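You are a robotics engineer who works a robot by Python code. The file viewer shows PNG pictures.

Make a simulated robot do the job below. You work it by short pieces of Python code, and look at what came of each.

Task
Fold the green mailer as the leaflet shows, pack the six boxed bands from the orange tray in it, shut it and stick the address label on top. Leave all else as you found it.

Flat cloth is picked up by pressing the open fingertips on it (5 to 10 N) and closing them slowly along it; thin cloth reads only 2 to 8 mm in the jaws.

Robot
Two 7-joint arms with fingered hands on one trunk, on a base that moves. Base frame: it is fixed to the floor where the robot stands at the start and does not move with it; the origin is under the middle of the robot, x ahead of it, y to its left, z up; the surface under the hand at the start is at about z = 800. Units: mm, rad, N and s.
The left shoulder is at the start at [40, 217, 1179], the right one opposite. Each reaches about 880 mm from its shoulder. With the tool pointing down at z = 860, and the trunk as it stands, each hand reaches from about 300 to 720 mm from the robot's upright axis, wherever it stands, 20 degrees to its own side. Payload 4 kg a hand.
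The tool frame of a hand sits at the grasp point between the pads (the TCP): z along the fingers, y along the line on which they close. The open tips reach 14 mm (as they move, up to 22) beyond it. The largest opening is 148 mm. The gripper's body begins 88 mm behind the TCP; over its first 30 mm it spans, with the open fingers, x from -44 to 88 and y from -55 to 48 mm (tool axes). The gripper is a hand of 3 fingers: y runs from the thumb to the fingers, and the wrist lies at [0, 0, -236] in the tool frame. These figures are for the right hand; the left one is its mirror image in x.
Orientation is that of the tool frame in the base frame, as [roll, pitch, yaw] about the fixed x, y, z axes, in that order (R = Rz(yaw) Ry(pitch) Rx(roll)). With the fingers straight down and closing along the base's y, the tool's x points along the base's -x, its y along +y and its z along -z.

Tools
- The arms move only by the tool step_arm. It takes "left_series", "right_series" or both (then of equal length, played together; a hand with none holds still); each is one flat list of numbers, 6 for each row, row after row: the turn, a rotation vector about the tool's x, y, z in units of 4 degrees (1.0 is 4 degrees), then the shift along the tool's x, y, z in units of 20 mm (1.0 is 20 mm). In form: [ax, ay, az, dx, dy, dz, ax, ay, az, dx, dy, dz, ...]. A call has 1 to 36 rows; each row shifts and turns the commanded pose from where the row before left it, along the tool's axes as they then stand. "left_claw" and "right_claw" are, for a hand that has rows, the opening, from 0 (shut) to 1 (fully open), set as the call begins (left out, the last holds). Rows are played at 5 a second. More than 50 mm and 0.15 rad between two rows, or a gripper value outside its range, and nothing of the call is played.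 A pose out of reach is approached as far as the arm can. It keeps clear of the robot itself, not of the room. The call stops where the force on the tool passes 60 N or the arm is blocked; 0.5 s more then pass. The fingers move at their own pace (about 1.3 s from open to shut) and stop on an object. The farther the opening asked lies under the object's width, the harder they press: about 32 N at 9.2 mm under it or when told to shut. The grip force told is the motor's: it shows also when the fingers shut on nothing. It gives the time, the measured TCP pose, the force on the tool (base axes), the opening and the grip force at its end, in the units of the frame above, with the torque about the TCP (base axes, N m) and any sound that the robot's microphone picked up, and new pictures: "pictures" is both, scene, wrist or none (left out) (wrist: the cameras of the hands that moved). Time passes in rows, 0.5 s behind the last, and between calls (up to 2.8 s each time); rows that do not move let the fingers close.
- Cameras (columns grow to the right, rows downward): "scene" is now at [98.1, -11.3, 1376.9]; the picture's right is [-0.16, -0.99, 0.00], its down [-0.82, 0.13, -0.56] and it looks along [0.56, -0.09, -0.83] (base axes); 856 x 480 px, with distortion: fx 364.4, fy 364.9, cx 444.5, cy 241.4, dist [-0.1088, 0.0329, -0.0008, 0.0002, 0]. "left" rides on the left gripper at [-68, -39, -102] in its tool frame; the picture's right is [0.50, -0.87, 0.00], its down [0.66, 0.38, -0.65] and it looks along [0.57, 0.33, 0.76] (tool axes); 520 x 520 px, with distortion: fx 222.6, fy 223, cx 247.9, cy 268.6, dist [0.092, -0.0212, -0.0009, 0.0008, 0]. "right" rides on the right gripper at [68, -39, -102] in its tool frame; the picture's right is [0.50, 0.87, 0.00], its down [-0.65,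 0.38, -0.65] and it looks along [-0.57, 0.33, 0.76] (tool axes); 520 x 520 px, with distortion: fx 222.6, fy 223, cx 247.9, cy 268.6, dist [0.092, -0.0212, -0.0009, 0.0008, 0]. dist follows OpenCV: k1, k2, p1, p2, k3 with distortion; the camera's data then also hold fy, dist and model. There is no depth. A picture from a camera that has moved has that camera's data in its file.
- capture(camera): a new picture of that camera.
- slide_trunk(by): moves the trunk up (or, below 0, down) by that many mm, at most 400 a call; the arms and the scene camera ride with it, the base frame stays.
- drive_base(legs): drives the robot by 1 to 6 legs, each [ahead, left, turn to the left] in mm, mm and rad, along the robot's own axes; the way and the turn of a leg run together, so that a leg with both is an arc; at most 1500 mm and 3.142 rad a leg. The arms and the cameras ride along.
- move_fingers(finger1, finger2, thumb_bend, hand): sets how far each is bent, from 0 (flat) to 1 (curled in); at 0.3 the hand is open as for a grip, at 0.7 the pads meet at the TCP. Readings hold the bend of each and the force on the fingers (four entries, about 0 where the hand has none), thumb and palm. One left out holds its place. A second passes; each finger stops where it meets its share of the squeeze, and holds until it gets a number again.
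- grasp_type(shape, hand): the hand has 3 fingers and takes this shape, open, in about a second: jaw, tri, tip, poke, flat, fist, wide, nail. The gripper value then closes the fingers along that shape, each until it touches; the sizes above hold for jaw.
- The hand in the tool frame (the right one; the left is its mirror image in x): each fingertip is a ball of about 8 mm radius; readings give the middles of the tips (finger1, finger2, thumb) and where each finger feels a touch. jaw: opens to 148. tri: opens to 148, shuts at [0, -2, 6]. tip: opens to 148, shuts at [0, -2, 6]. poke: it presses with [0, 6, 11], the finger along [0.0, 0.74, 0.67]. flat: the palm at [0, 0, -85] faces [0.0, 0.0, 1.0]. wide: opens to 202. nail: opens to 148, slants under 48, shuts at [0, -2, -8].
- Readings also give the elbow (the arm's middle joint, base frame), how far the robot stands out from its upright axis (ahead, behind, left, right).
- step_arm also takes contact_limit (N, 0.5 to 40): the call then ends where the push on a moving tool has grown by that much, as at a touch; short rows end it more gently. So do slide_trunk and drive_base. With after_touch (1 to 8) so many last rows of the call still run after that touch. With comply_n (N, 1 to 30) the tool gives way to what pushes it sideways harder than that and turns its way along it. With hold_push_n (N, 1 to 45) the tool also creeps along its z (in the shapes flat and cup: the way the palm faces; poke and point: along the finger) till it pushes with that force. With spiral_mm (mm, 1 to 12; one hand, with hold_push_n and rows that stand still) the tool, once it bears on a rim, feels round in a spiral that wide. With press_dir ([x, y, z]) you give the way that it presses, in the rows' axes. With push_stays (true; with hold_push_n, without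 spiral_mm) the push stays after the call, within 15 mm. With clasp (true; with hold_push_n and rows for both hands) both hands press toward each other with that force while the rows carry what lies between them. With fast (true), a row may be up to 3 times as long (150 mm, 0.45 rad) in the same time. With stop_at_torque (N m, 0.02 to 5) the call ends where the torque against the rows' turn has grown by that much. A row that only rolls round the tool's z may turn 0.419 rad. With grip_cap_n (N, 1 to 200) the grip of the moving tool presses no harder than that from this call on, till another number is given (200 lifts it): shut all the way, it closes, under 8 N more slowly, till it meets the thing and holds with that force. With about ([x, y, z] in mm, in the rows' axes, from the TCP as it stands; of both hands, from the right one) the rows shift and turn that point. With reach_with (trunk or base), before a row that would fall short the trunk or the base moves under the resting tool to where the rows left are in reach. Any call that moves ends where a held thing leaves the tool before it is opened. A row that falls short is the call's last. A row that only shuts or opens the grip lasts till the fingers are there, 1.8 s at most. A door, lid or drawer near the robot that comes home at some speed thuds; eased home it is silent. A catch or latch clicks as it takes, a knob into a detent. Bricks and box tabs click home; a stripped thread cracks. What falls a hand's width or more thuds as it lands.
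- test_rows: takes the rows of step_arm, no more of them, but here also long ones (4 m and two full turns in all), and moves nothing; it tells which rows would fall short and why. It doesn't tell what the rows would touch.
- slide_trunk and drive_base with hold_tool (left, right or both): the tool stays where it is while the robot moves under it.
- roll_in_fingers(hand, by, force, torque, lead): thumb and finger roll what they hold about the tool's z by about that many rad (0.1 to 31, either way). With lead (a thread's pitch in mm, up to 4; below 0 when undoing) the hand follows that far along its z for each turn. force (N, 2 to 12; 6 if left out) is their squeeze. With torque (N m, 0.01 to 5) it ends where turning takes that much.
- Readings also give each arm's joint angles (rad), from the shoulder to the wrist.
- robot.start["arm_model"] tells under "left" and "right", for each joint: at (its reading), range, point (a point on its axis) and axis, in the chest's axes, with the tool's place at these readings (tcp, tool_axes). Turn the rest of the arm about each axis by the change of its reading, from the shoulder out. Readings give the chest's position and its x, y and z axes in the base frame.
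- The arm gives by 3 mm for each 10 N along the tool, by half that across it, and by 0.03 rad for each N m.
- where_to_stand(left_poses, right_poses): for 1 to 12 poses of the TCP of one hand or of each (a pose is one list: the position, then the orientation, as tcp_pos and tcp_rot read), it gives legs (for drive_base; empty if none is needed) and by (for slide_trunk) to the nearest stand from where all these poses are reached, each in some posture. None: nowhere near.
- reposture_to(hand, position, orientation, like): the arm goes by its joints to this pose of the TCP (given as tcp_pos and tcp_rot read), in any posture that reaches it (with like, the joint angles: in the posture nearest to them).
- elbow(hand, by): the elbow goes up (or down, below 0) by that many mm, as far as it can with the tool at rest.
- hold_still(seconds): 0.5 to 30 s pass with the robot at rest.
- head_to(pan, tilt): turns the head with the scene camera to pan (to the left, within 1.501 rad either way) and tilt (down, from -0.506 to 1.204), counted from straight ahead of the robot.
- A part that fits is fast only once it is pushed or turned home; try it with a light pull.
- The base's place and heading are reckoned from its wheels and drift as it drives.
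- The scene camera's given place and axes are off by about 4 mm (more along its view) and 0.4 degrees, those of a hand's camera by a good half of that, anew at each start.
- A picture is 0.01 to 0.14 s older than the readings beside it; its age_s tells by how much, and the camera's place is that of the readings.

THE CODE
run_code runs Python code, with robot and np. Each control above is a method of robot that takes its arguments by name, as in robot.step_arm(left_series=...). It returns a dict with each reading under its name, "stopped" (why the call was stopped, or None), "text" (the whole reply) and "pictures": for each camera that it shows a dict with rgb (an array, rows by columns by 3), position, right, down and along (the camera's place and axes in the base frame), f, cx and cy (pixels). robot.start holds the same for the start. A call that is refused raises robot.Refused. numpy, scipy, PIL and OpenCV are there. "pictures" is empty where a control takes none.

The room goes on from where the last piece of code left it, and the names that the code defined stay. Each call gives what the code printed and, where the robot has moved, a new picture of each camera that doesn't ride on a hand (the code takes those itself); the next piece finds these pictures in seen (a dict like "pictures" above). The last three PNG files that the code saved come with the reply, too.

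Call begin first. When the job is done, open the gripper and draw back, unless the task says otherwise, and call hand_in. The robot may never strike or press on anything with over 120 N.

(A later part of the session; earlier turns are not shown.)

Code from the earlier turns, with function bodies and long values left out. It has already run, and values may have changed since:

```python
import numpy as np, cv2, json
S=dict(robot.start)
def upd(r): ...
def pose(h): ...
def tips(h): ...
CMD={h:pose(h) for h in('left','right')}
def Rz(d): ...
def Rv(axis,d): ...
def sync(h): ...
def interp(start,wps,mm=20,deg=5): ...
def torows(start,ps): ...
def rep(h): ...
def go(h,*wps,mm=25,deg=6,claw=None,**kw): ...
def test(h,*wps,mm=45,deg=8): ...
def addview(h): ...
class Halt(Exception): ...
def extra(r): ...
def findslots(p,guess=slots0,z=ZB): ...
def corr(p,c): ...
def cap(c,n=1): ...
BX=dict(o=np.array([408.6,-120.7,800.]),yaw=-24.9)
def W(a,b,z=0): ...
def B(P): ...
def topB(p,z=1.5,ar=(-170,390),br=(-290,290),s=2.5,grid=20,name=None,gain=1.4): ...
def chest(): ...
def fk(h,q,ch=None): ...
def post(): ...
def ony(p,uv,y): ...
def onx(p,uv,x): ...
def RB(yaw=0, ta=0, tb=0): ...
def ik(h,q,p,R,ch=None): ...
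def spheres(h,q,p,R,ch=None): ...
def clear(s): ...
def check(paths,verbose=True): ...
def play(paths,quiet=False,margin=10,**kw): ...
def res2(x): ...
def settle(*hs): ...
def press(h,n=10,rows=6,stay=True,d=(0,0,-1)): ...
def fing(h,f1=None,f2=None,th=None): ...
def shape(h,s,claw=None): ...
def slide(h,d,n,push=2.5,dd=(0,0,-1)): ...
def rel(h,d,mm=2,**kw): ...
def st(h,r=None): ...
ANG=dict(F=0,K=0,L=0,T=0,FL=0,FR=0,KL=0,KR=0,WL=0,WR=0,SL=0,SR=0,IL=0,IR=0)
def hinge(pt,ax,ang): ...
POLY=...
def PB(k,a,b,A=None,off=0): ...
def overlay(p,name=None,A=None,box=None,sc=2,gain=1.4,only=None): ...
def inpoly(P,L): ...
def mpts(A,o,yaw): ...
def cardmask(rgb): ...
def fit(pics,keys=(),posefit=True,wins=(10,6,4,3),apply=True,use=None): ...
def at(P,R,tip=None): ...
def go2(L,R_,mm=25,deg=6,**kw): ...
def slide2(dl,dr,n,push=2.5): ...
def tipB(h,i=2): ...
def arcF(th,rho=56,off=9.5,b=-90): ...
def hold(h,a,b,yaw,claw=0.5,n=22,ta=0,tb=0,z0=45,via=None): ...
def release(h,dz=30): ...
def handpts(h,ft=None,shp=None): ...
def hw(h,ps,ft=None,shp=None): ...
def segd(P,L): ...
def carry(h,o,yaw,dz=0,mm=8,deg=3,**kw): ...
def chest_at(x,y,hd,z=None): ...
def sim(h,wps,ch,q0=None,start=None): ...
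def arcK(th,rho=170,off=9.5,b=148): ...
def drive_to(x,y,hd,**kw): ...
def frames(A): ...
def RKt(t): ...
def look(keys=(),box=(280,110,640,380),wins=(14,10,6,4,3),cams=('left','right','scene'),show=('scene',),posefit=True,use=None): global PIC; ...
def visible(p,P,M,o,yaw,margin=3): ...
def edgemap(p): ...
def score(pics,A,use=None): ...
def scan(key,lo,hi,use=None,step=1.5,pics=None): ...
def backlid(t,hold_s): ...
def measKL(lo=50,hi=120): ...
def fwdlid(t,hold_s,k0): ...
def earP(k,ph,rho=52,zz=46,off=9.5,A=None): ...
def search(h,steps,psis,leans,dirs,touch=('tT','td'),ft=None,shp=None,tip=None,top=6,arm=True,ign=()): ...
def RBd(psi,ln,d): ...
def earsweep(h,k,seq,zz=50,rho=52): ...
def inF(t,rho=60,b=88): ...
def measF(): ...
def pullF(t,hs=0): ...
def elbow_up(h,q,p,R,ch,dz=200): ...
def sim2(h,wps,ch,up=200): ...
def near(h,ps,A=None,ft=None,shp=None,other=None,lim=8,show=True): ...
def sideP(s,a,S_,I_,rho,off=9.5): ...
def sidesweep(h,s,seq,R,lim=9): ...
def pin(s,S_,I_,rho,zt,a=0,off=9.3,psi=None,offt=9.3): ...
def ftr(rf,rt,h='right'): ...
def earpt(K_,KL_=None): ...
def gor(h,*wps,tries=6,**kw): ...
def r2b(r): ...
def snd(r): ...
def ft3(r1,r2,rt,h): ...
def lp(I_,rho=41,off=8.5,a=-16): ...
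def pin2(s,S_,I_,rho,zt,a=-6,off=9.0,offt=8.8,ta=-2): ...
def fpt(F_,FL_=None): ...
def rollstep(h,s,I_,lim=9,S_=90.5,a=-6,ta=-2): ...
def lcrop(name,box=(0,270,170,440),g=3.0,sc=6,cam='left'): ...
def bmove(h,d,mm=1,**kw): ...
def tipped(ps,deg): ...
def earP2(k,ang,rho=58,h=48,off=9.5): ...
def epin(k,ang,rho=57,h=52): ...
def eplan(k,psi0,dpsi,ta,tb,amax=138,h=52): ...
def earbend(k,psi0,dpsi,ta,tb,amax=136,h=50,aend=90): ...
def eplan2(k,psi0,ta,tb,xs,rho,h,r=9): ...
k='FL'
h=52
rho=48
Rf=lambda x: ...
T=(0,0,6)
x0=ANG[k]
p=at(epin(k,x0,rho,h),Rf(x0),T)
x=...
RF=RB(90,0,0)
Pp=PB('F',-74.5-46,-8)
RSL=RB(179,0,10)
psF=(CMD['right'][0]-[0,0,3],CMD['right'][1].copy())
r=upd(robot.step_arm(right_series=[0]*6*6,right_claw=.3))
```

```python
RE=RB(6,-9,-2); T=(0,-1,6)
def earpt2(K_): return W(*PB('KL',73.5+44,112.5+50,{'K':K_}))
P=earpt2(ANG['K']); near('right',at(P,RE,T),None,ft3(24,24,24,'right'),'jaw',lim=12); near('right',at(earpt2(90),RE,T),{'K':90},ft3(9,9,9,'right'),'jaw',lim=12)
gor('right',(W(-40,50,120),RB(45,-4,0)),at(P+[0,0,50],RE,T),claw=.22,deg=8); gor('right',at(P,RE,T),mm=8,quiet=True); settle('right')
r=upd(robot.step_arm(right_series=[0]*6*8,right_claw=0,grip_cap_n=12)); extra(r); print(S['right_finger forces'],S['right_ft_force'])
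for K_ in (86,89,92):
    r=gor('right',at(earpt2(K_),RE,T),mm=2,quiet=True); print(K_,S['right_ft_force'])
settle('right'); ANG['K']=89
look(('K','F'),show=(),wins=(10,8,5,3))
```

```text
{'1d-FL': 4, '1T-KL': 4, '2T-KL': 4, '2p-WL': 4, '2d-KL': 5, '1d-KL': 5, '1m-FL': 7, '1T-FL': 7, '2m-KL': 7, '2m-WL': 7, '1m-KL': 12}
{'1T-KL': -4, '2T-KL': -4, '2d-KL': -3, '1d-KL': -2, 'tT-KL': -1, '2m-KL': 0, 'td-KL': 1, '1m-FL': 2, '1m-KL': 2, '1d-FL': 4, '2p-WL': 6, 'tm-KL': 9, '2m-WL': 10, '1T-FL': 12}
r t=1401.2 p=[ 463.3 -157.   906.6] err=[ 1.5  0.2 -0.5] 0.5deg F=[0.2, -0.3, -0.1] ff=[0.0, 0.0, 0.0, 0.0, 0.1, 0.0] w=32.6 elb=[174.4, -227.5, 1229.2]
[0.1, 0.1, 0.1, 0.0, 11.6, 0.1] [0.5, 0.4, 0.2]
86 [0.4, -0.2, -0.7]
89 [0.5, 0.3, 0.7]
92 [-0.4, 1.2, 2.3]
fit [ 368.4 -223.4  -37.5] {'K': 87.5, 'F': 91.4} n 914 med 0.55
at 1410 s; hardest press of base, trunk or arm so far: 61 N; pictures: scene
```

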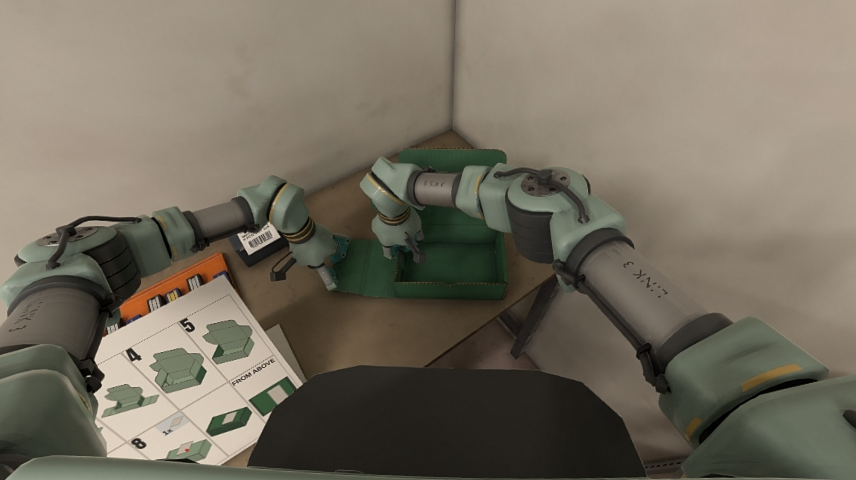

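```python
bmove('right',(-2.3,3,-3),mm=1.2); settle('right'); print(S['right_ft_force'])
look(('K','F'),show=(),wins=(8,5,3))
r=upd(robot.step_arm(right_series=[0]*6*6,right_claw=.2)); extra(r); sync('right')
bmove('right',(-5,0,62),mm=10)
gor('right',(W(-20,30,118),RB(35,-5,0)),(W(-12,-42,108),RB(60,-3,0)),claw=.3,deg=8,quiet=True); settle('right')
look(('K','F','FL','KL'),show=(),wins=(10,8,5,3))
hold('right',-5,-42,60,claw=.3,n=20,z0=45,ta=-2)
look(('K','F','FL','KL','SL','IL'),show=('scene','left'),wins=(8,5,3),box=(230,110,590,380)); print(B(np.array(tips('left')))[2].round(1))
```

```text
[0.4, -1.2, 3.7]
fit [ 368.3 -223.6  -37.2] {'K': 89.7, 'F': 90.7} n 894 med 0.51
fit [ 366.7 -225.3  -37.1] {'K': 88.6, 'F': 90.7, 'FL': 94.2, 'KL': 97.4} n 1339 med 0.51
  >> stopped in row 6 (right hand): the force on the tool changed by as much as was asked; the commanded pose now lies on the row's line, as far along as the tool got
r t=1423.5 p=[ 339.2 -256.5  818.8] err=[ 0.   0.2 -0.5] 0.6deg F=[-4.4, 0.9, 20.2] ff=[18.4, 1.7, 0.0, 0.1, 0.0, 0.1] w=44.2 elb=[103.3, -325.2, 1199.2]
r tips [[-29.2, -56.1, 12.5], [-3.0, -11.9, 13.0], [22.7, -56.9, 13.1]] F [-4.1 -1.9 20.2] [[24.0, 16.2, 15.2], [-23.1, 19.0, 15.5], None] [18.4, 1.7, 0.0]
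fit [ 367.  -224.2  -36.8] {'K': 82.7, 'F': 89.4, 'FL': 90.4, 'KL': 98.4, 'SL': 8.4, 'IL': 1.9} n 1248 med 0.49
[-22.2 260.4   8.8]
at 1424 s; hardest press of base, trunk or arm so far: 61 N; pictures: scene, scene_o.png, left_o.png
```

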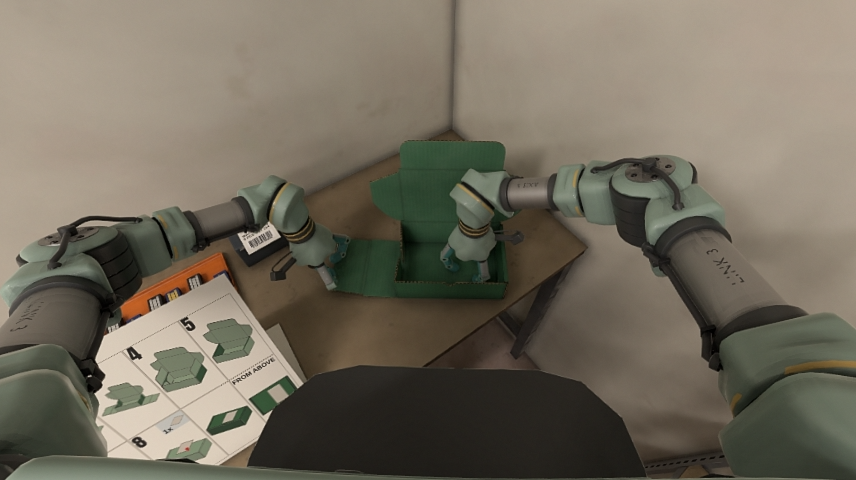

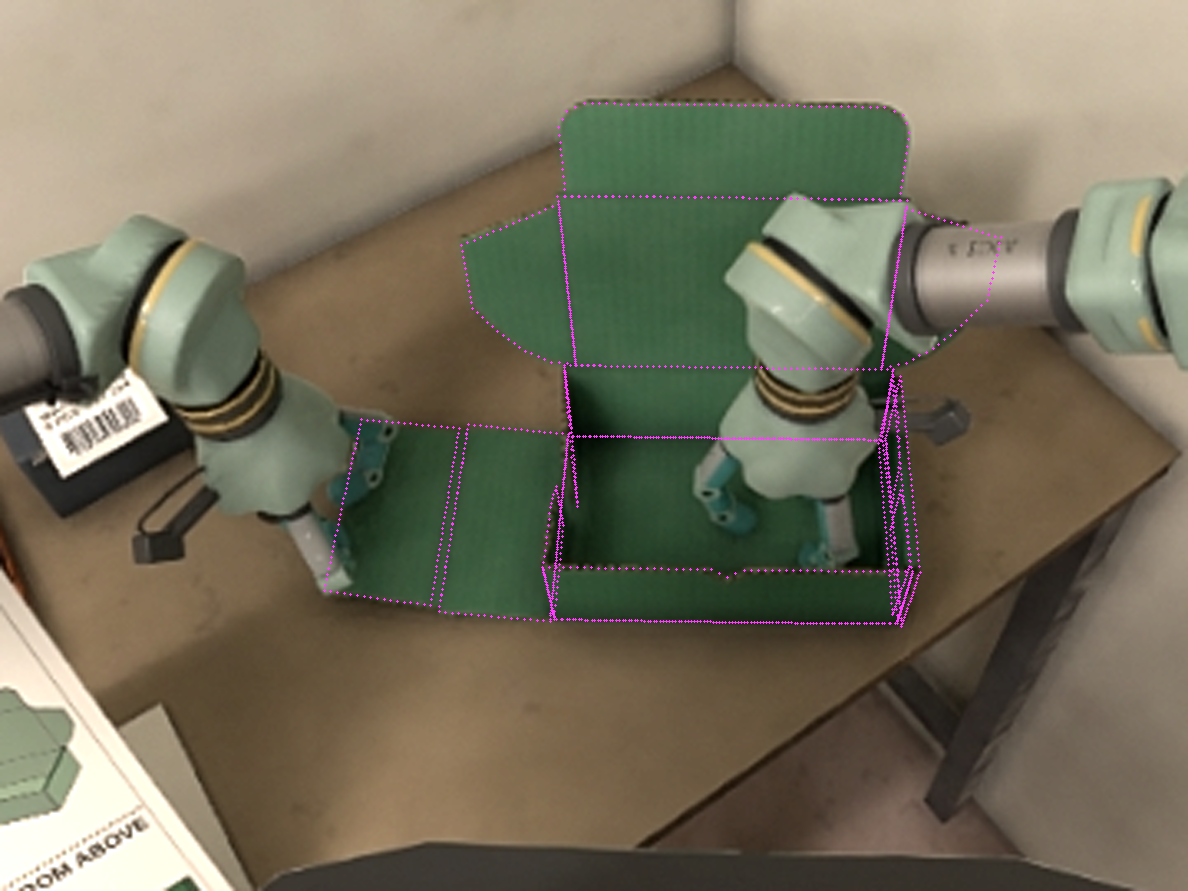

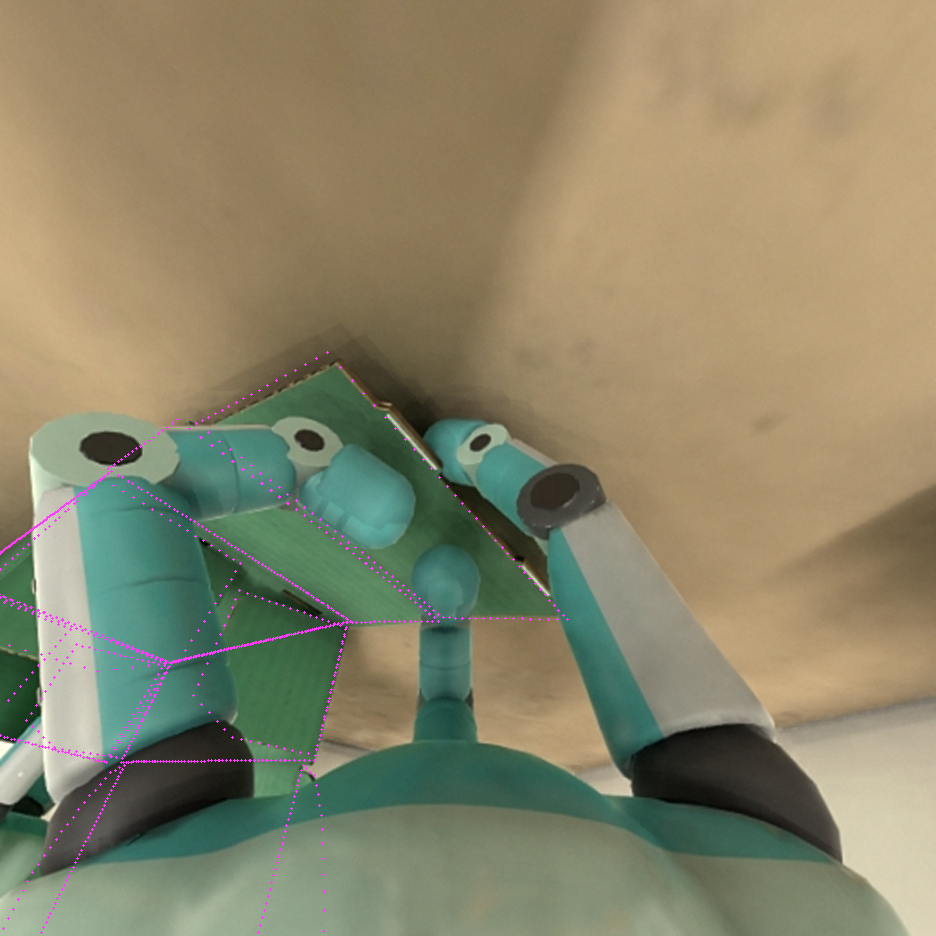

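```python
RSL=RB(179,0,10)
sidesweep('left',1,[(8,4,-24,59),(20,14,-24,58),(35,20,-22,58),(50,22,-20,58),(65,24,-16,58),(80,25,-12,58),(90,30,-10,57)],RSL,lim=6)
ANG.update(SL=90,IL=30)
look(('K','F','SL','IL'),show=('scene','left'),wins=(14,8,5,3))
```

```text
(8, 4) [0.0, 0.0, 0.9] (20, 14) [0.1, 0.0, 0.9] (35, 20) [0.0, 0.0, 1.0] (50, 22) [0.0, 0.0, 1.0] (65, 24) [0.1, 0.0, 1.0] (80, 25) [0.0, 0.0, 0.8] (90, 30) [0.1, 0.0, 1.8] 
fit [ 368.5 -226.   -36.6] {'K': 83.0, 'F': 90.3, 'SL': 89.5, 'IL': 30.5} n 1396 med 0.57
at 1435 s; hardest press of base, trunk or arm so far: 61 N; pictures: scene, scene_o.png, left_o.png
```

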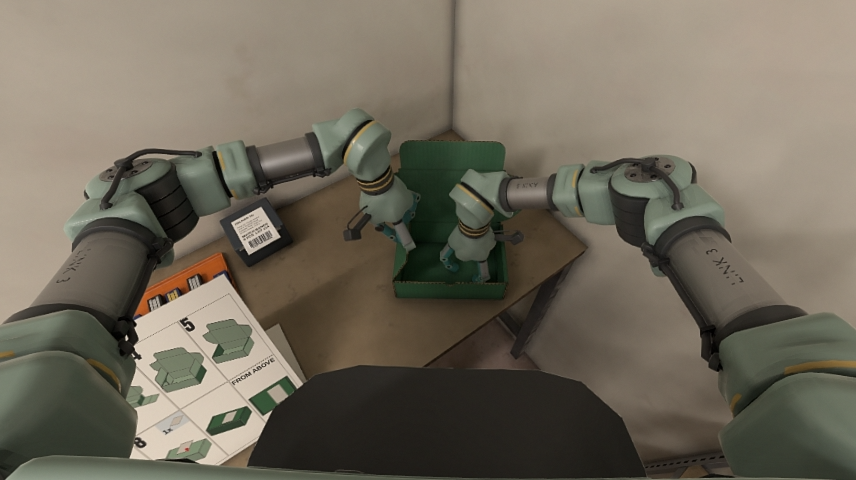

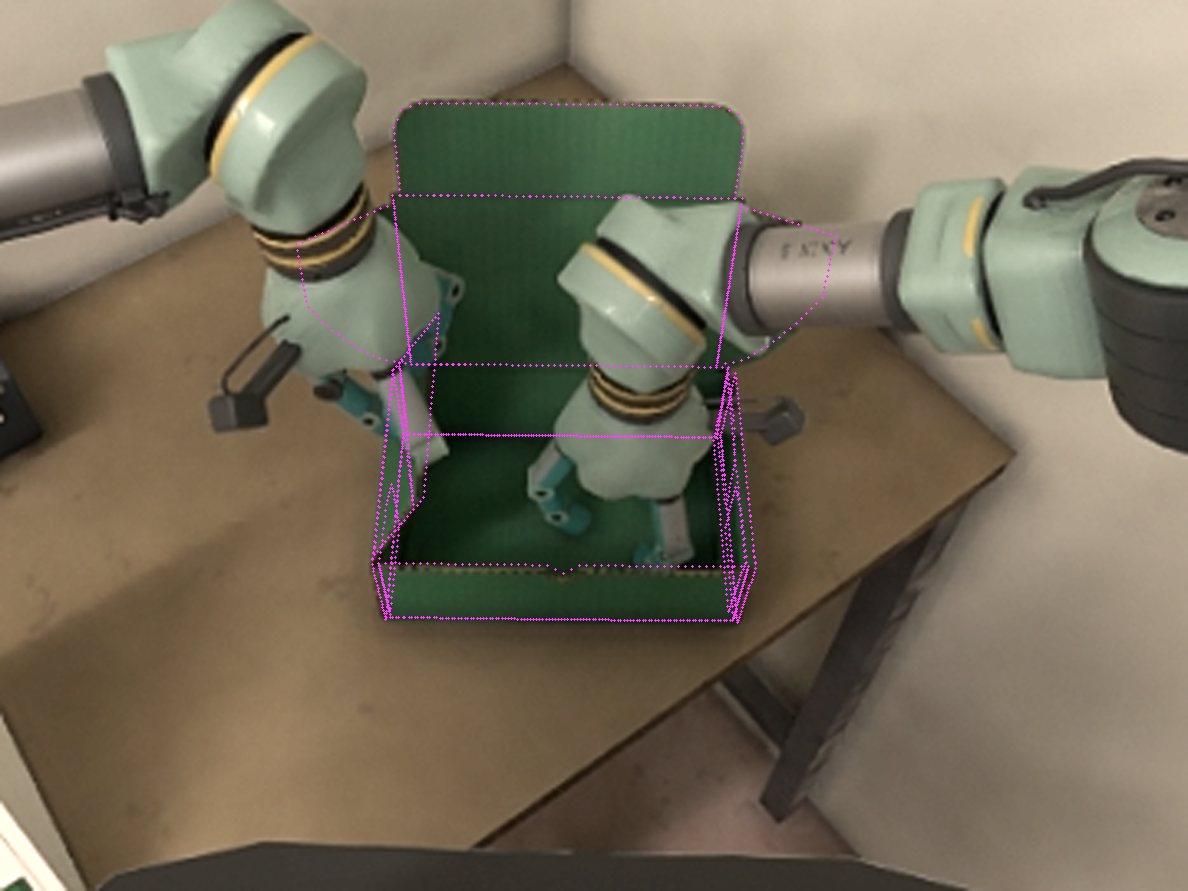

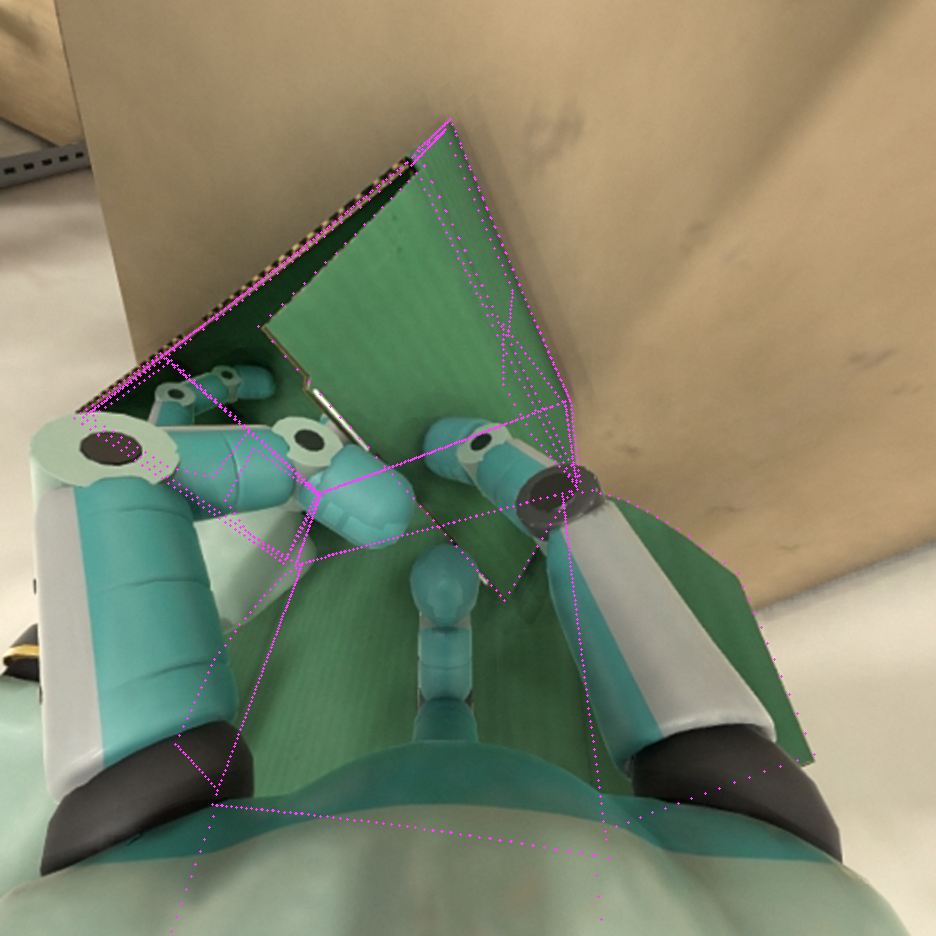

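```python
try:
    sidesweep('left',1,[(90,45,-8,55),(90,60,-6,55),(90,75,-6,55),(90,90,-6,54),(90,100,-6,54),(90,106,-6,54)],RSL,lim=5.5)
except Halt as e: print(e)
upd(robot.hold_still(seconds=6)); print(S['left_finger forces'])
ANG.update(IL=103); look(('K','F','SL','IL'),show=(),wins=(8,5,3))
sidesweep('left',1,[(90,90,-6,52),(85,78,-6,50),(72,70,-6,48),(58,62,-6,48)],RSL,lim=12)
bmove('left',(0,0,20),mm=10)
ANG.update(SL=66,IL=76); look(('K','F','SL','IL'),show=('scene','left'),wins=(14,8,5,3))
```

```text
(90, 45) [0.0, 0.1, 2.4] (90, 60) [0.0, 0.0, 2.3] (90, 75) [0.1, 0.0, 2.0] (90, 90) [0.0, 0.0, 1.7] (90, 100) [0.0, 0.0, 1.6] (90, 106) [0.0, 0.0, 2.0] 
[0.0, 0.0, 0.0, 0.0, 1.6, 0.0]
fit [ 367.8 -225.7  -36.8] {'K': 83.4, 'F': 91.3, 'SL': 90.4, 'IL': 103.4} n 1258 med 0.51
(90, 90) [0.0, 0.1, 0.7] (85, 78) [0.0, 0.1, 0.3] (72, 70) [0.0, 0.0, 0.0] (58, 62) [0.1, 0.0, 0.0] 
fit [ 369.2 -224.3  -36.7] {'K': 83.2, 'F': 90.5, 'SL': 69.9, 'IL': 78.4} n 1380 med 0.52
at 1453 s; hardest press of base, trunk or arm so far: 61 N; pictures: scene, scene_o.png, left_o.png
```

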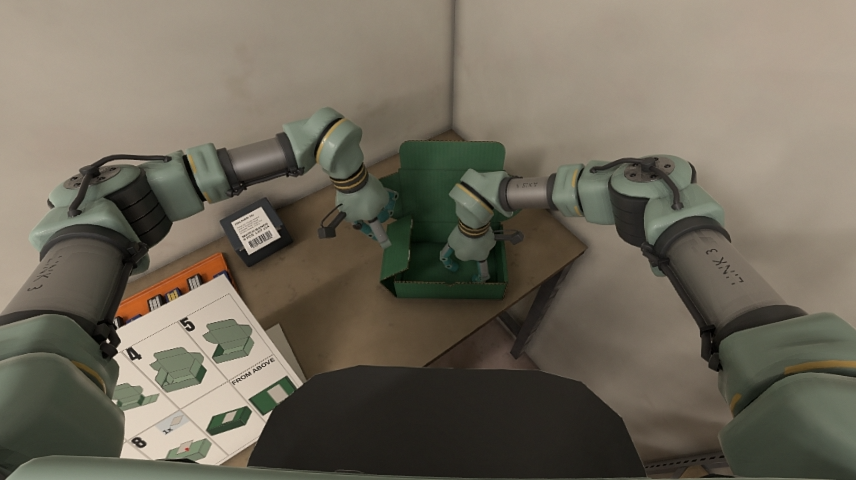

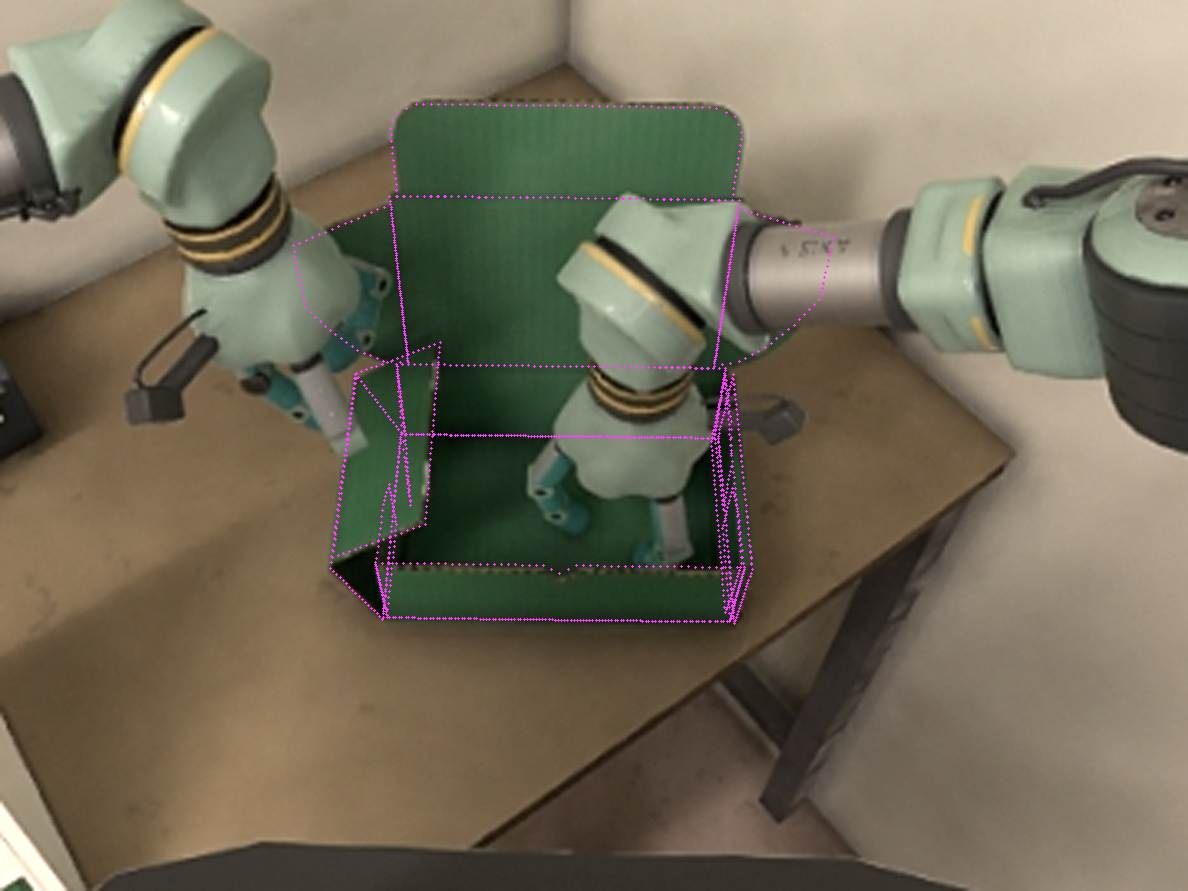

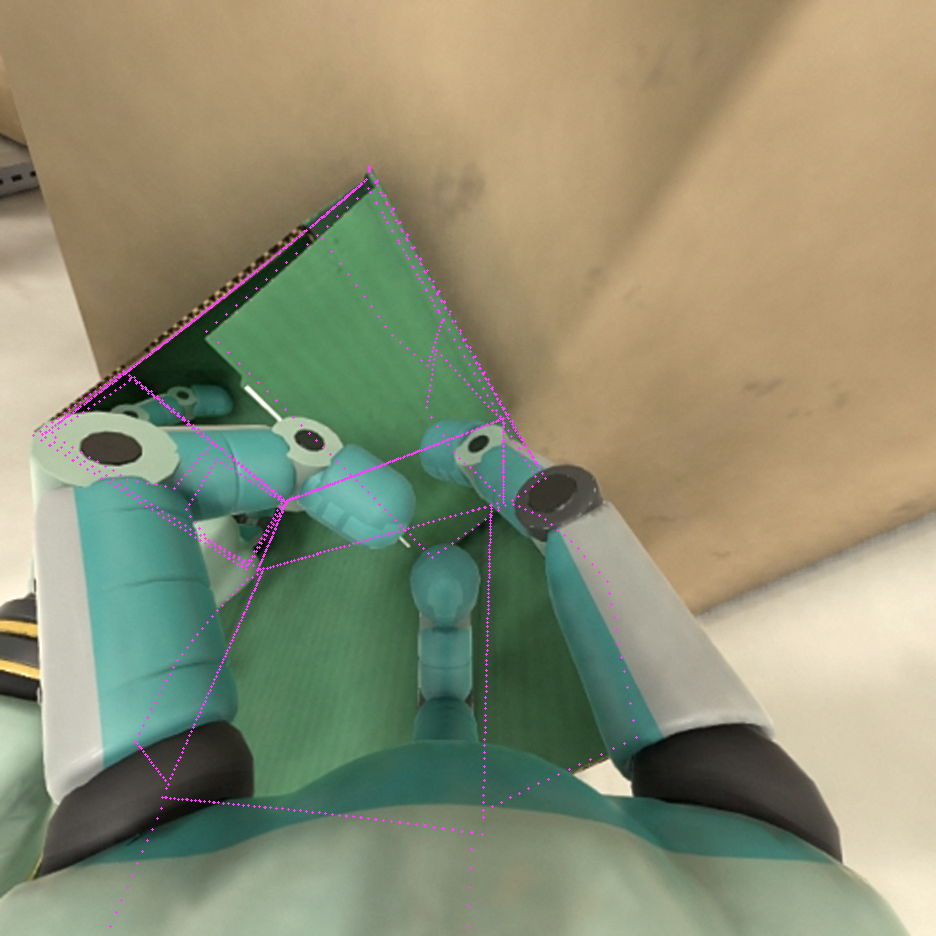

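```python
release('right',22)
near('right',(W(2,-42,18),RB(60,-9,0)),lim=14)
hold('right',2,-42,60,claw=.3,n=20,z0=42,ta=-9)
gor('left',(W(-10,150,215),RB(150,0,8)),quiet=True); shape('left','jaw',.35)
look(('K','F','WL'),show=(),wins=(8,5,3))
RW=RB(90,0,10)
def wingP(K_,L_,off=9.5): return W(*PB('WL',144.5+112,104.5+17,{'K':K_,'L':L_},-off))
ft=np.array(S['left_fingertips']); tt=ft[2]
for K_,L_ in ((83,0.5),(90,10)):
    print(B(wingP(K_,L_)).round(0),end=' '); near('left',at(wingP(K_,L_),RW,tt),{'K':K_,'L':L_},lim=15); near('right',pose('right'),{'K':K_,'L':L_},lim=30)
print(POLY['WL'])
print(sim('left',[at(wingP(83,.5,20)+[0,0,45],RW,tt),at(wingP(83,.5,20),RW,tt),at(wingP(90,10),RW,tt)],chest(),q0=S['left_joint angles'])[0])
```

```text
r tips [[-31.9, -60.3, 23.4], [-5.6, -13.7, 24.5], [20.0, -60.4, 25.3]] F [-0.  -1.  -0.6] None [0.0, 0.0, 0.0]
{'1T-base': -3, '1T-table': -1, '2T-base': 1, '1d-base': 2, '2T-table': 3, '1d-table': 4, 'tT-base': 6, '2d-base': 6, 'tT-table': 8, '2d-table': 8, '1p-F': 10, 'td-base': 11, 'td-table': 13}
  >> stopped in row 5 (right hand): the force on the tool changed by as much as was asked; the commanded pose now lies on the row's line, as far along as the tool got
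r t=1460.8 p=[ 347.3 -259.4  821.7] err=[ 1.2  0.9 -1. ] 0.5deg F=[-5.6, -0.3, 22.6] ff=[22.7, 0.0, 0.1, 0.0, 0.0, 0.1] w=44.5 elb=[99.7, -329.9, 1203.4]
r tips [[-19.8, -55.9, 12.7], [4.6, -10.0, 15.3], [29.9, -56.7, 19.2]] F [-4.3 -3.6 22.6] [[22.1, 18.4, 15.5], None, None] [22.7, 0.0, 0.0]
left [[-28.2, 17.4, 6.1], [28.4, 16.5, 6.6], [0.6, -33.9, 6.0]]
fit [ 367.1 -223.8  -36.9] {'K': 83.7, 'F': 90.8, 'WL': 4.4} n 1493 med 0.5
[103. 122. 182.] {'tT-WL': 0, 'td-WL': 2, 'tm-WL': 5, 'tT-L': 11, 'td-L': 12}
{'1T-base': 1, '1T-table': 3, '2T-base': 5, '1d-base': 6, '2T-table': 7, '1d-table': 8, 'tT-base': 9, '2d-base': 10, 'tT-table': 11, '2d-table': 12, '1p-F': 13, 'td-base': 14, 'td-table': 16, '1m-F': 18, '1m-base': 19, '1m-table': 21, '2m-base': 24, 'tp-K': 25, 'tp-L': 25, '2m-table': 26, 'tm-K': 28, 'tm-base': 29, 'tm-L': 29}
[ 62. 122. 184.] {'tT-WL': 0, 'td-WL': 3, 'tm-WL': 10, 'tT-L': 11, 'td-L': 13}
{'1T-base': 1, '1T-table': 3, '2T-base': 5, '1d-base': 6, 'body-T': 7, '2T-table': 7, '1d-table': 8, 'tT-base': 9, '2d-base': 10, 'tT-table': 11, '2d-table': 12, '1p-F': 13, 'td-base': 14, 'tp-K': 16, 'tp-L': 16, 'td-table': 16, '1m-F': 18, '1m-base': 19, 'tm-K': 20, 'tm-L': 20, '1m-table': 21, '2m-base': 24, '2m-table': 26, 'body-L': 27, 'tm-base': 29}
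[(146.5, 104.5), (151, 121), (165, 137), (186, 153), (209, 166), (260, 166), (281, 104.5)]
{'ik': (46, 7)}
at 1466 s; hardest press of base, trunk or arm so far: 61 N; pictures: scene
```

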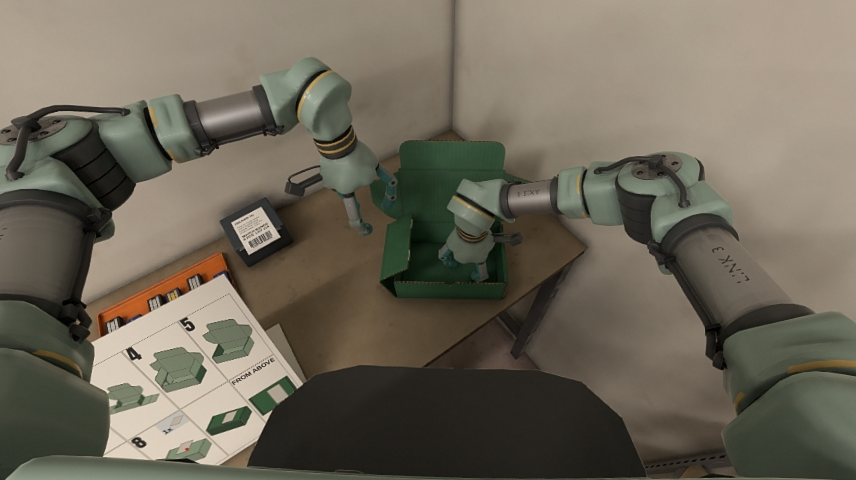

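```python
gor('left',at(W(40,150,232),RW,tt),at(wingP(83.7,.5,17)+Rz(BX['yaw'])@np.array([6,6,48]),RW,tt),deg=8,quiet=True); gor('left',at(wingP(83.7,.5,16),RW,tt),mm=8,quiet=True); settle('left')
for d in (18,12,8,6,5):
    bmove('left',(-d,0,0),mm=3); settle('left'); print(S['left_finger forces'][4],B(np.array(tips('left')))[2].round(0),end=' ')
    # angle of the lid from the thumb, as a start for the fit
    ta_=B(np.array(tips('left')))[2]; ANG['L']=float(np.degrees(np.arctan2(73.5+71*np.cos(np.radians(ANG['K']))-(ta_[0]-9),ta_[2]-72))+90-ANG['K'])
    look(('K','L'),show=(),wins=(8,5,3))
    if ANG['K']>89.3: break
overlay(PIC['scene'],'scene_o.png',box=(280,110,640,380),sc=3.3);
```

```text
0.3 [ 90. 123. 178.] fit [ 367.1 -223.8  -36.9] {'K': 85.5, 'L': 3.3} n 1566 med 0.5
0.7 [ 78. 123. 179.] fit [ 367.1 -223.7  -36.8] {'K': 88.9, 'L': 3.8} n 1519 med 0.5
1.2 [ 71. 123. 178.] fit [ 367.5 -223.9  -36.8] {'K': 88.6, 'L': 7.5} n 1443 med 0.5
3.1 [ 65. 125. 177.] fit [ 366.9 -222.6  -36.1] {'K': 88.3, 'L': 10.2} n 1409 med 0.49
3.8 [ 64. 125. 178.] fit [ 366.2 -221.2  -35.2] {'K': 88.3, 'L': 10.7} n 1382 med 0.49
at 1481 s; hardest press of base, trunk or arm so far: 61 N; pictures: scene, scene_o.png
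```

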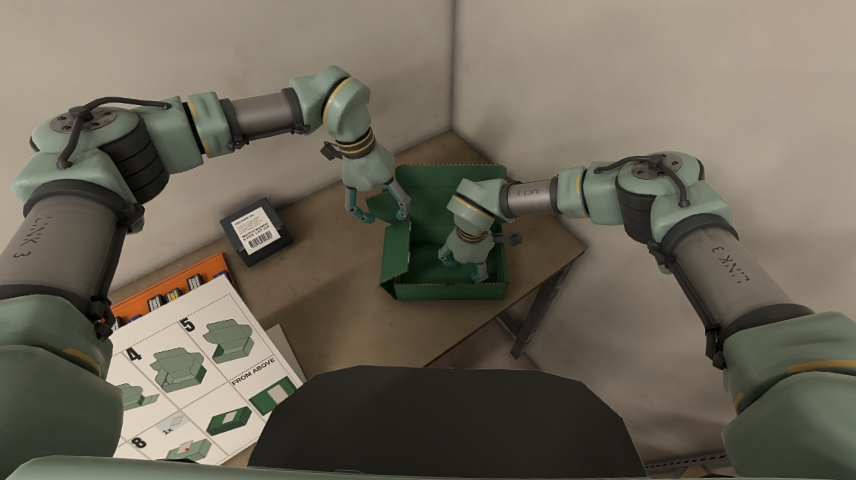

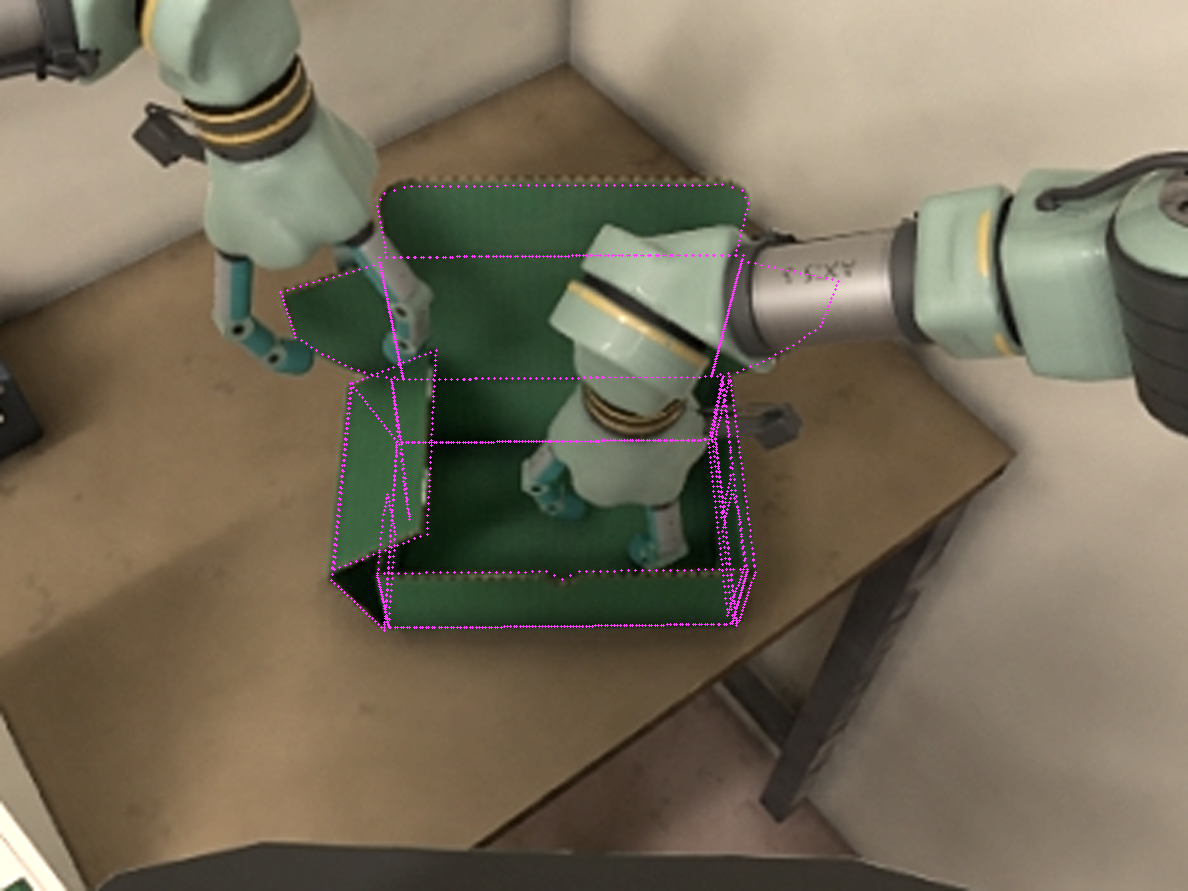

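```python
bmove('left',(14,0,0),mm=3); bmove('left',(20,0,0),mm=3); bmove('left',(0,8,50),mm=10)
gor('left',(W(10,150,235),RB(120,0,10)),(W(-8,150,185),RB(175,0,15)),deg=8,quiet=True,claw=.5); settle('left')
ANG['L']=2
look(('K','L','F','SL','IL'),show=('scene',),wins=(14,8,5,3))
```

```text
fit [ 366.2 -222.4  -35.2] {'K': 88.2, 'L': -4.4, 'F': 90.4, 'SL': 68.1, 'IL': 79.5} n 1481 med 0.56
at 1490 s; hardest press of base, trunk or arm so far: 61 N; pictures: scene, scene_o.png
```

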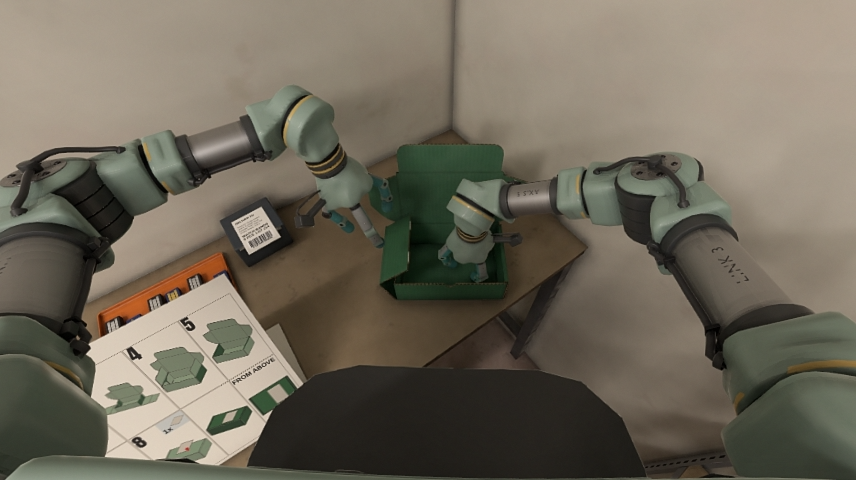

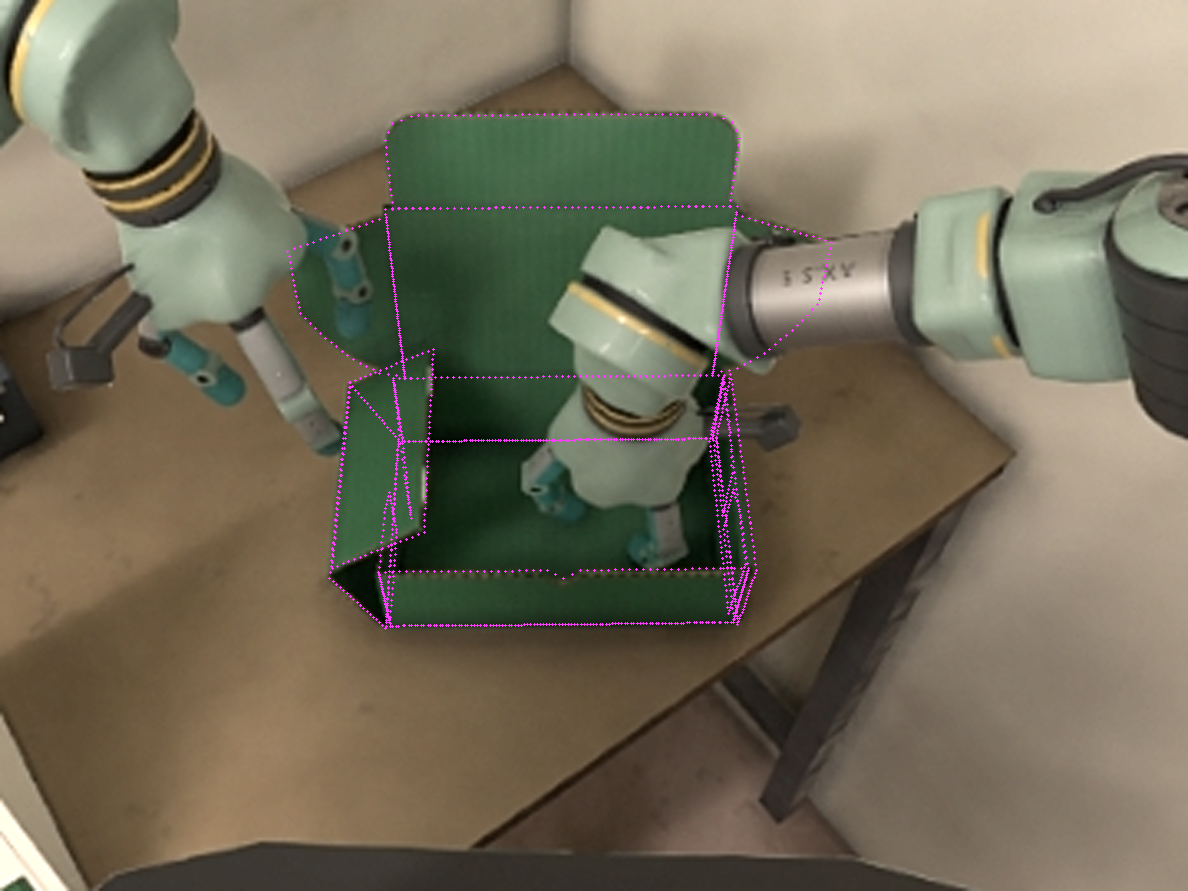

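```python
fing('left',.5,.5,.2); fing('left',.5,.5,.2)
ft=np.array(S['left_fingertips']); tipf=(ft[0]+ft[1])/2
R1=RB(180,-2,21)
seq=[(69,79,45,24),(69,79,45,9.3),(76,85,45,9.3),(84,90,45,9.3),(90,97,45,9.3)]
for S_,I_,rho,off in seq[::2]:
    print((S_,I_),end=' '); near('left',at(sideP(1,-6,S_,I_,rho,off),R1,tipf),{'SL':S_,'IL':I_},lim=10)
for S_,I_,rho,off in seq:
    r=gor('left',at(sideP(1,-6,S_,I_,rho,off),R1,tipf),mm=8,quiet=True); print((S_,I_),r['left_finger forces'],S['left_ft_force'])
    if np.linalg.norm(S['left_ft_force'])>8: break
fing('left',th=.45); fing('left',th=.53); print(S['left_finger forces'],B(np.array(tips('left'))).round(0))
ANG.update(SL=90,IL=98)
look(('K','L','F','SL','IL'),show=('scene','left'),wins=(12,8,5,3))
```

```text
left [[-37.5, 21.6, 5.8], [38.4, 23.1, 5.8], [0.3, -62.7, 4.7]]
left [[-37.5, 21.6, 5.8], [38.4, 23.1, 5.8], [-0.7, -74.3, 5.3]]
(69, 79) {}
(76, 85) {'1T-IL': -1, '2T-IL': 1, '1d-IL': 4, '2d-IL': 6}
(90, 97) {'1T-IL': -2, '2T-IL': 1, '1d-IL': 3, '2d-IL': 6}
(69, 79) [0.0, 0.0, 0.0, 0.0, 0.1, 0.0] [-0.3, 0.0, 0.3]
(69, 79) [0.5, 0.1, 0.1, 0.1, 0.0, 0.1] [0.4, -1.0, 0.1]
(76, 85) [0.9, 0.0, 0.1, 0.0, 0.0, 0.0] [-0.2, 0.3, 0.0]
(84, 90) [0.4, 0.0, 0.0, 0.0, 0.0, 0.0] [0.4, -0.5, 0.2]
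(90, 97) [0.6, 0.0, 0.0, 0.0, 0.0, 0.0] [-1.0, -0.1, 0.9]
left [[-36.8, 26.2, 4.2], [38.4, 23.1, 5.8], [-0.5, -81.1, 5.7]]
left [[-38.3, 24.4, 5.1], [38.4, 23.1, 5.8], [0.1, -47.6, 8.9]]
[0.7, 0.0, 0.0, 0.1, 0.7, 0.0] [[-44.  62.  82.]
 [ 33.  64.  83.]
 [ -5. 128.  54.]]
fit [ 367.4 -223.2  -35.1] {'K': 89.4, 'L': -5.8, 'F': 90.5, 'SL': 91.8, 'IL': 95.5} n 1263 med 0.64
at 1502 s; hardest press of base, trunk or arm so far: 61 N; pictures: scene, scene_o.png, left_o.png
```

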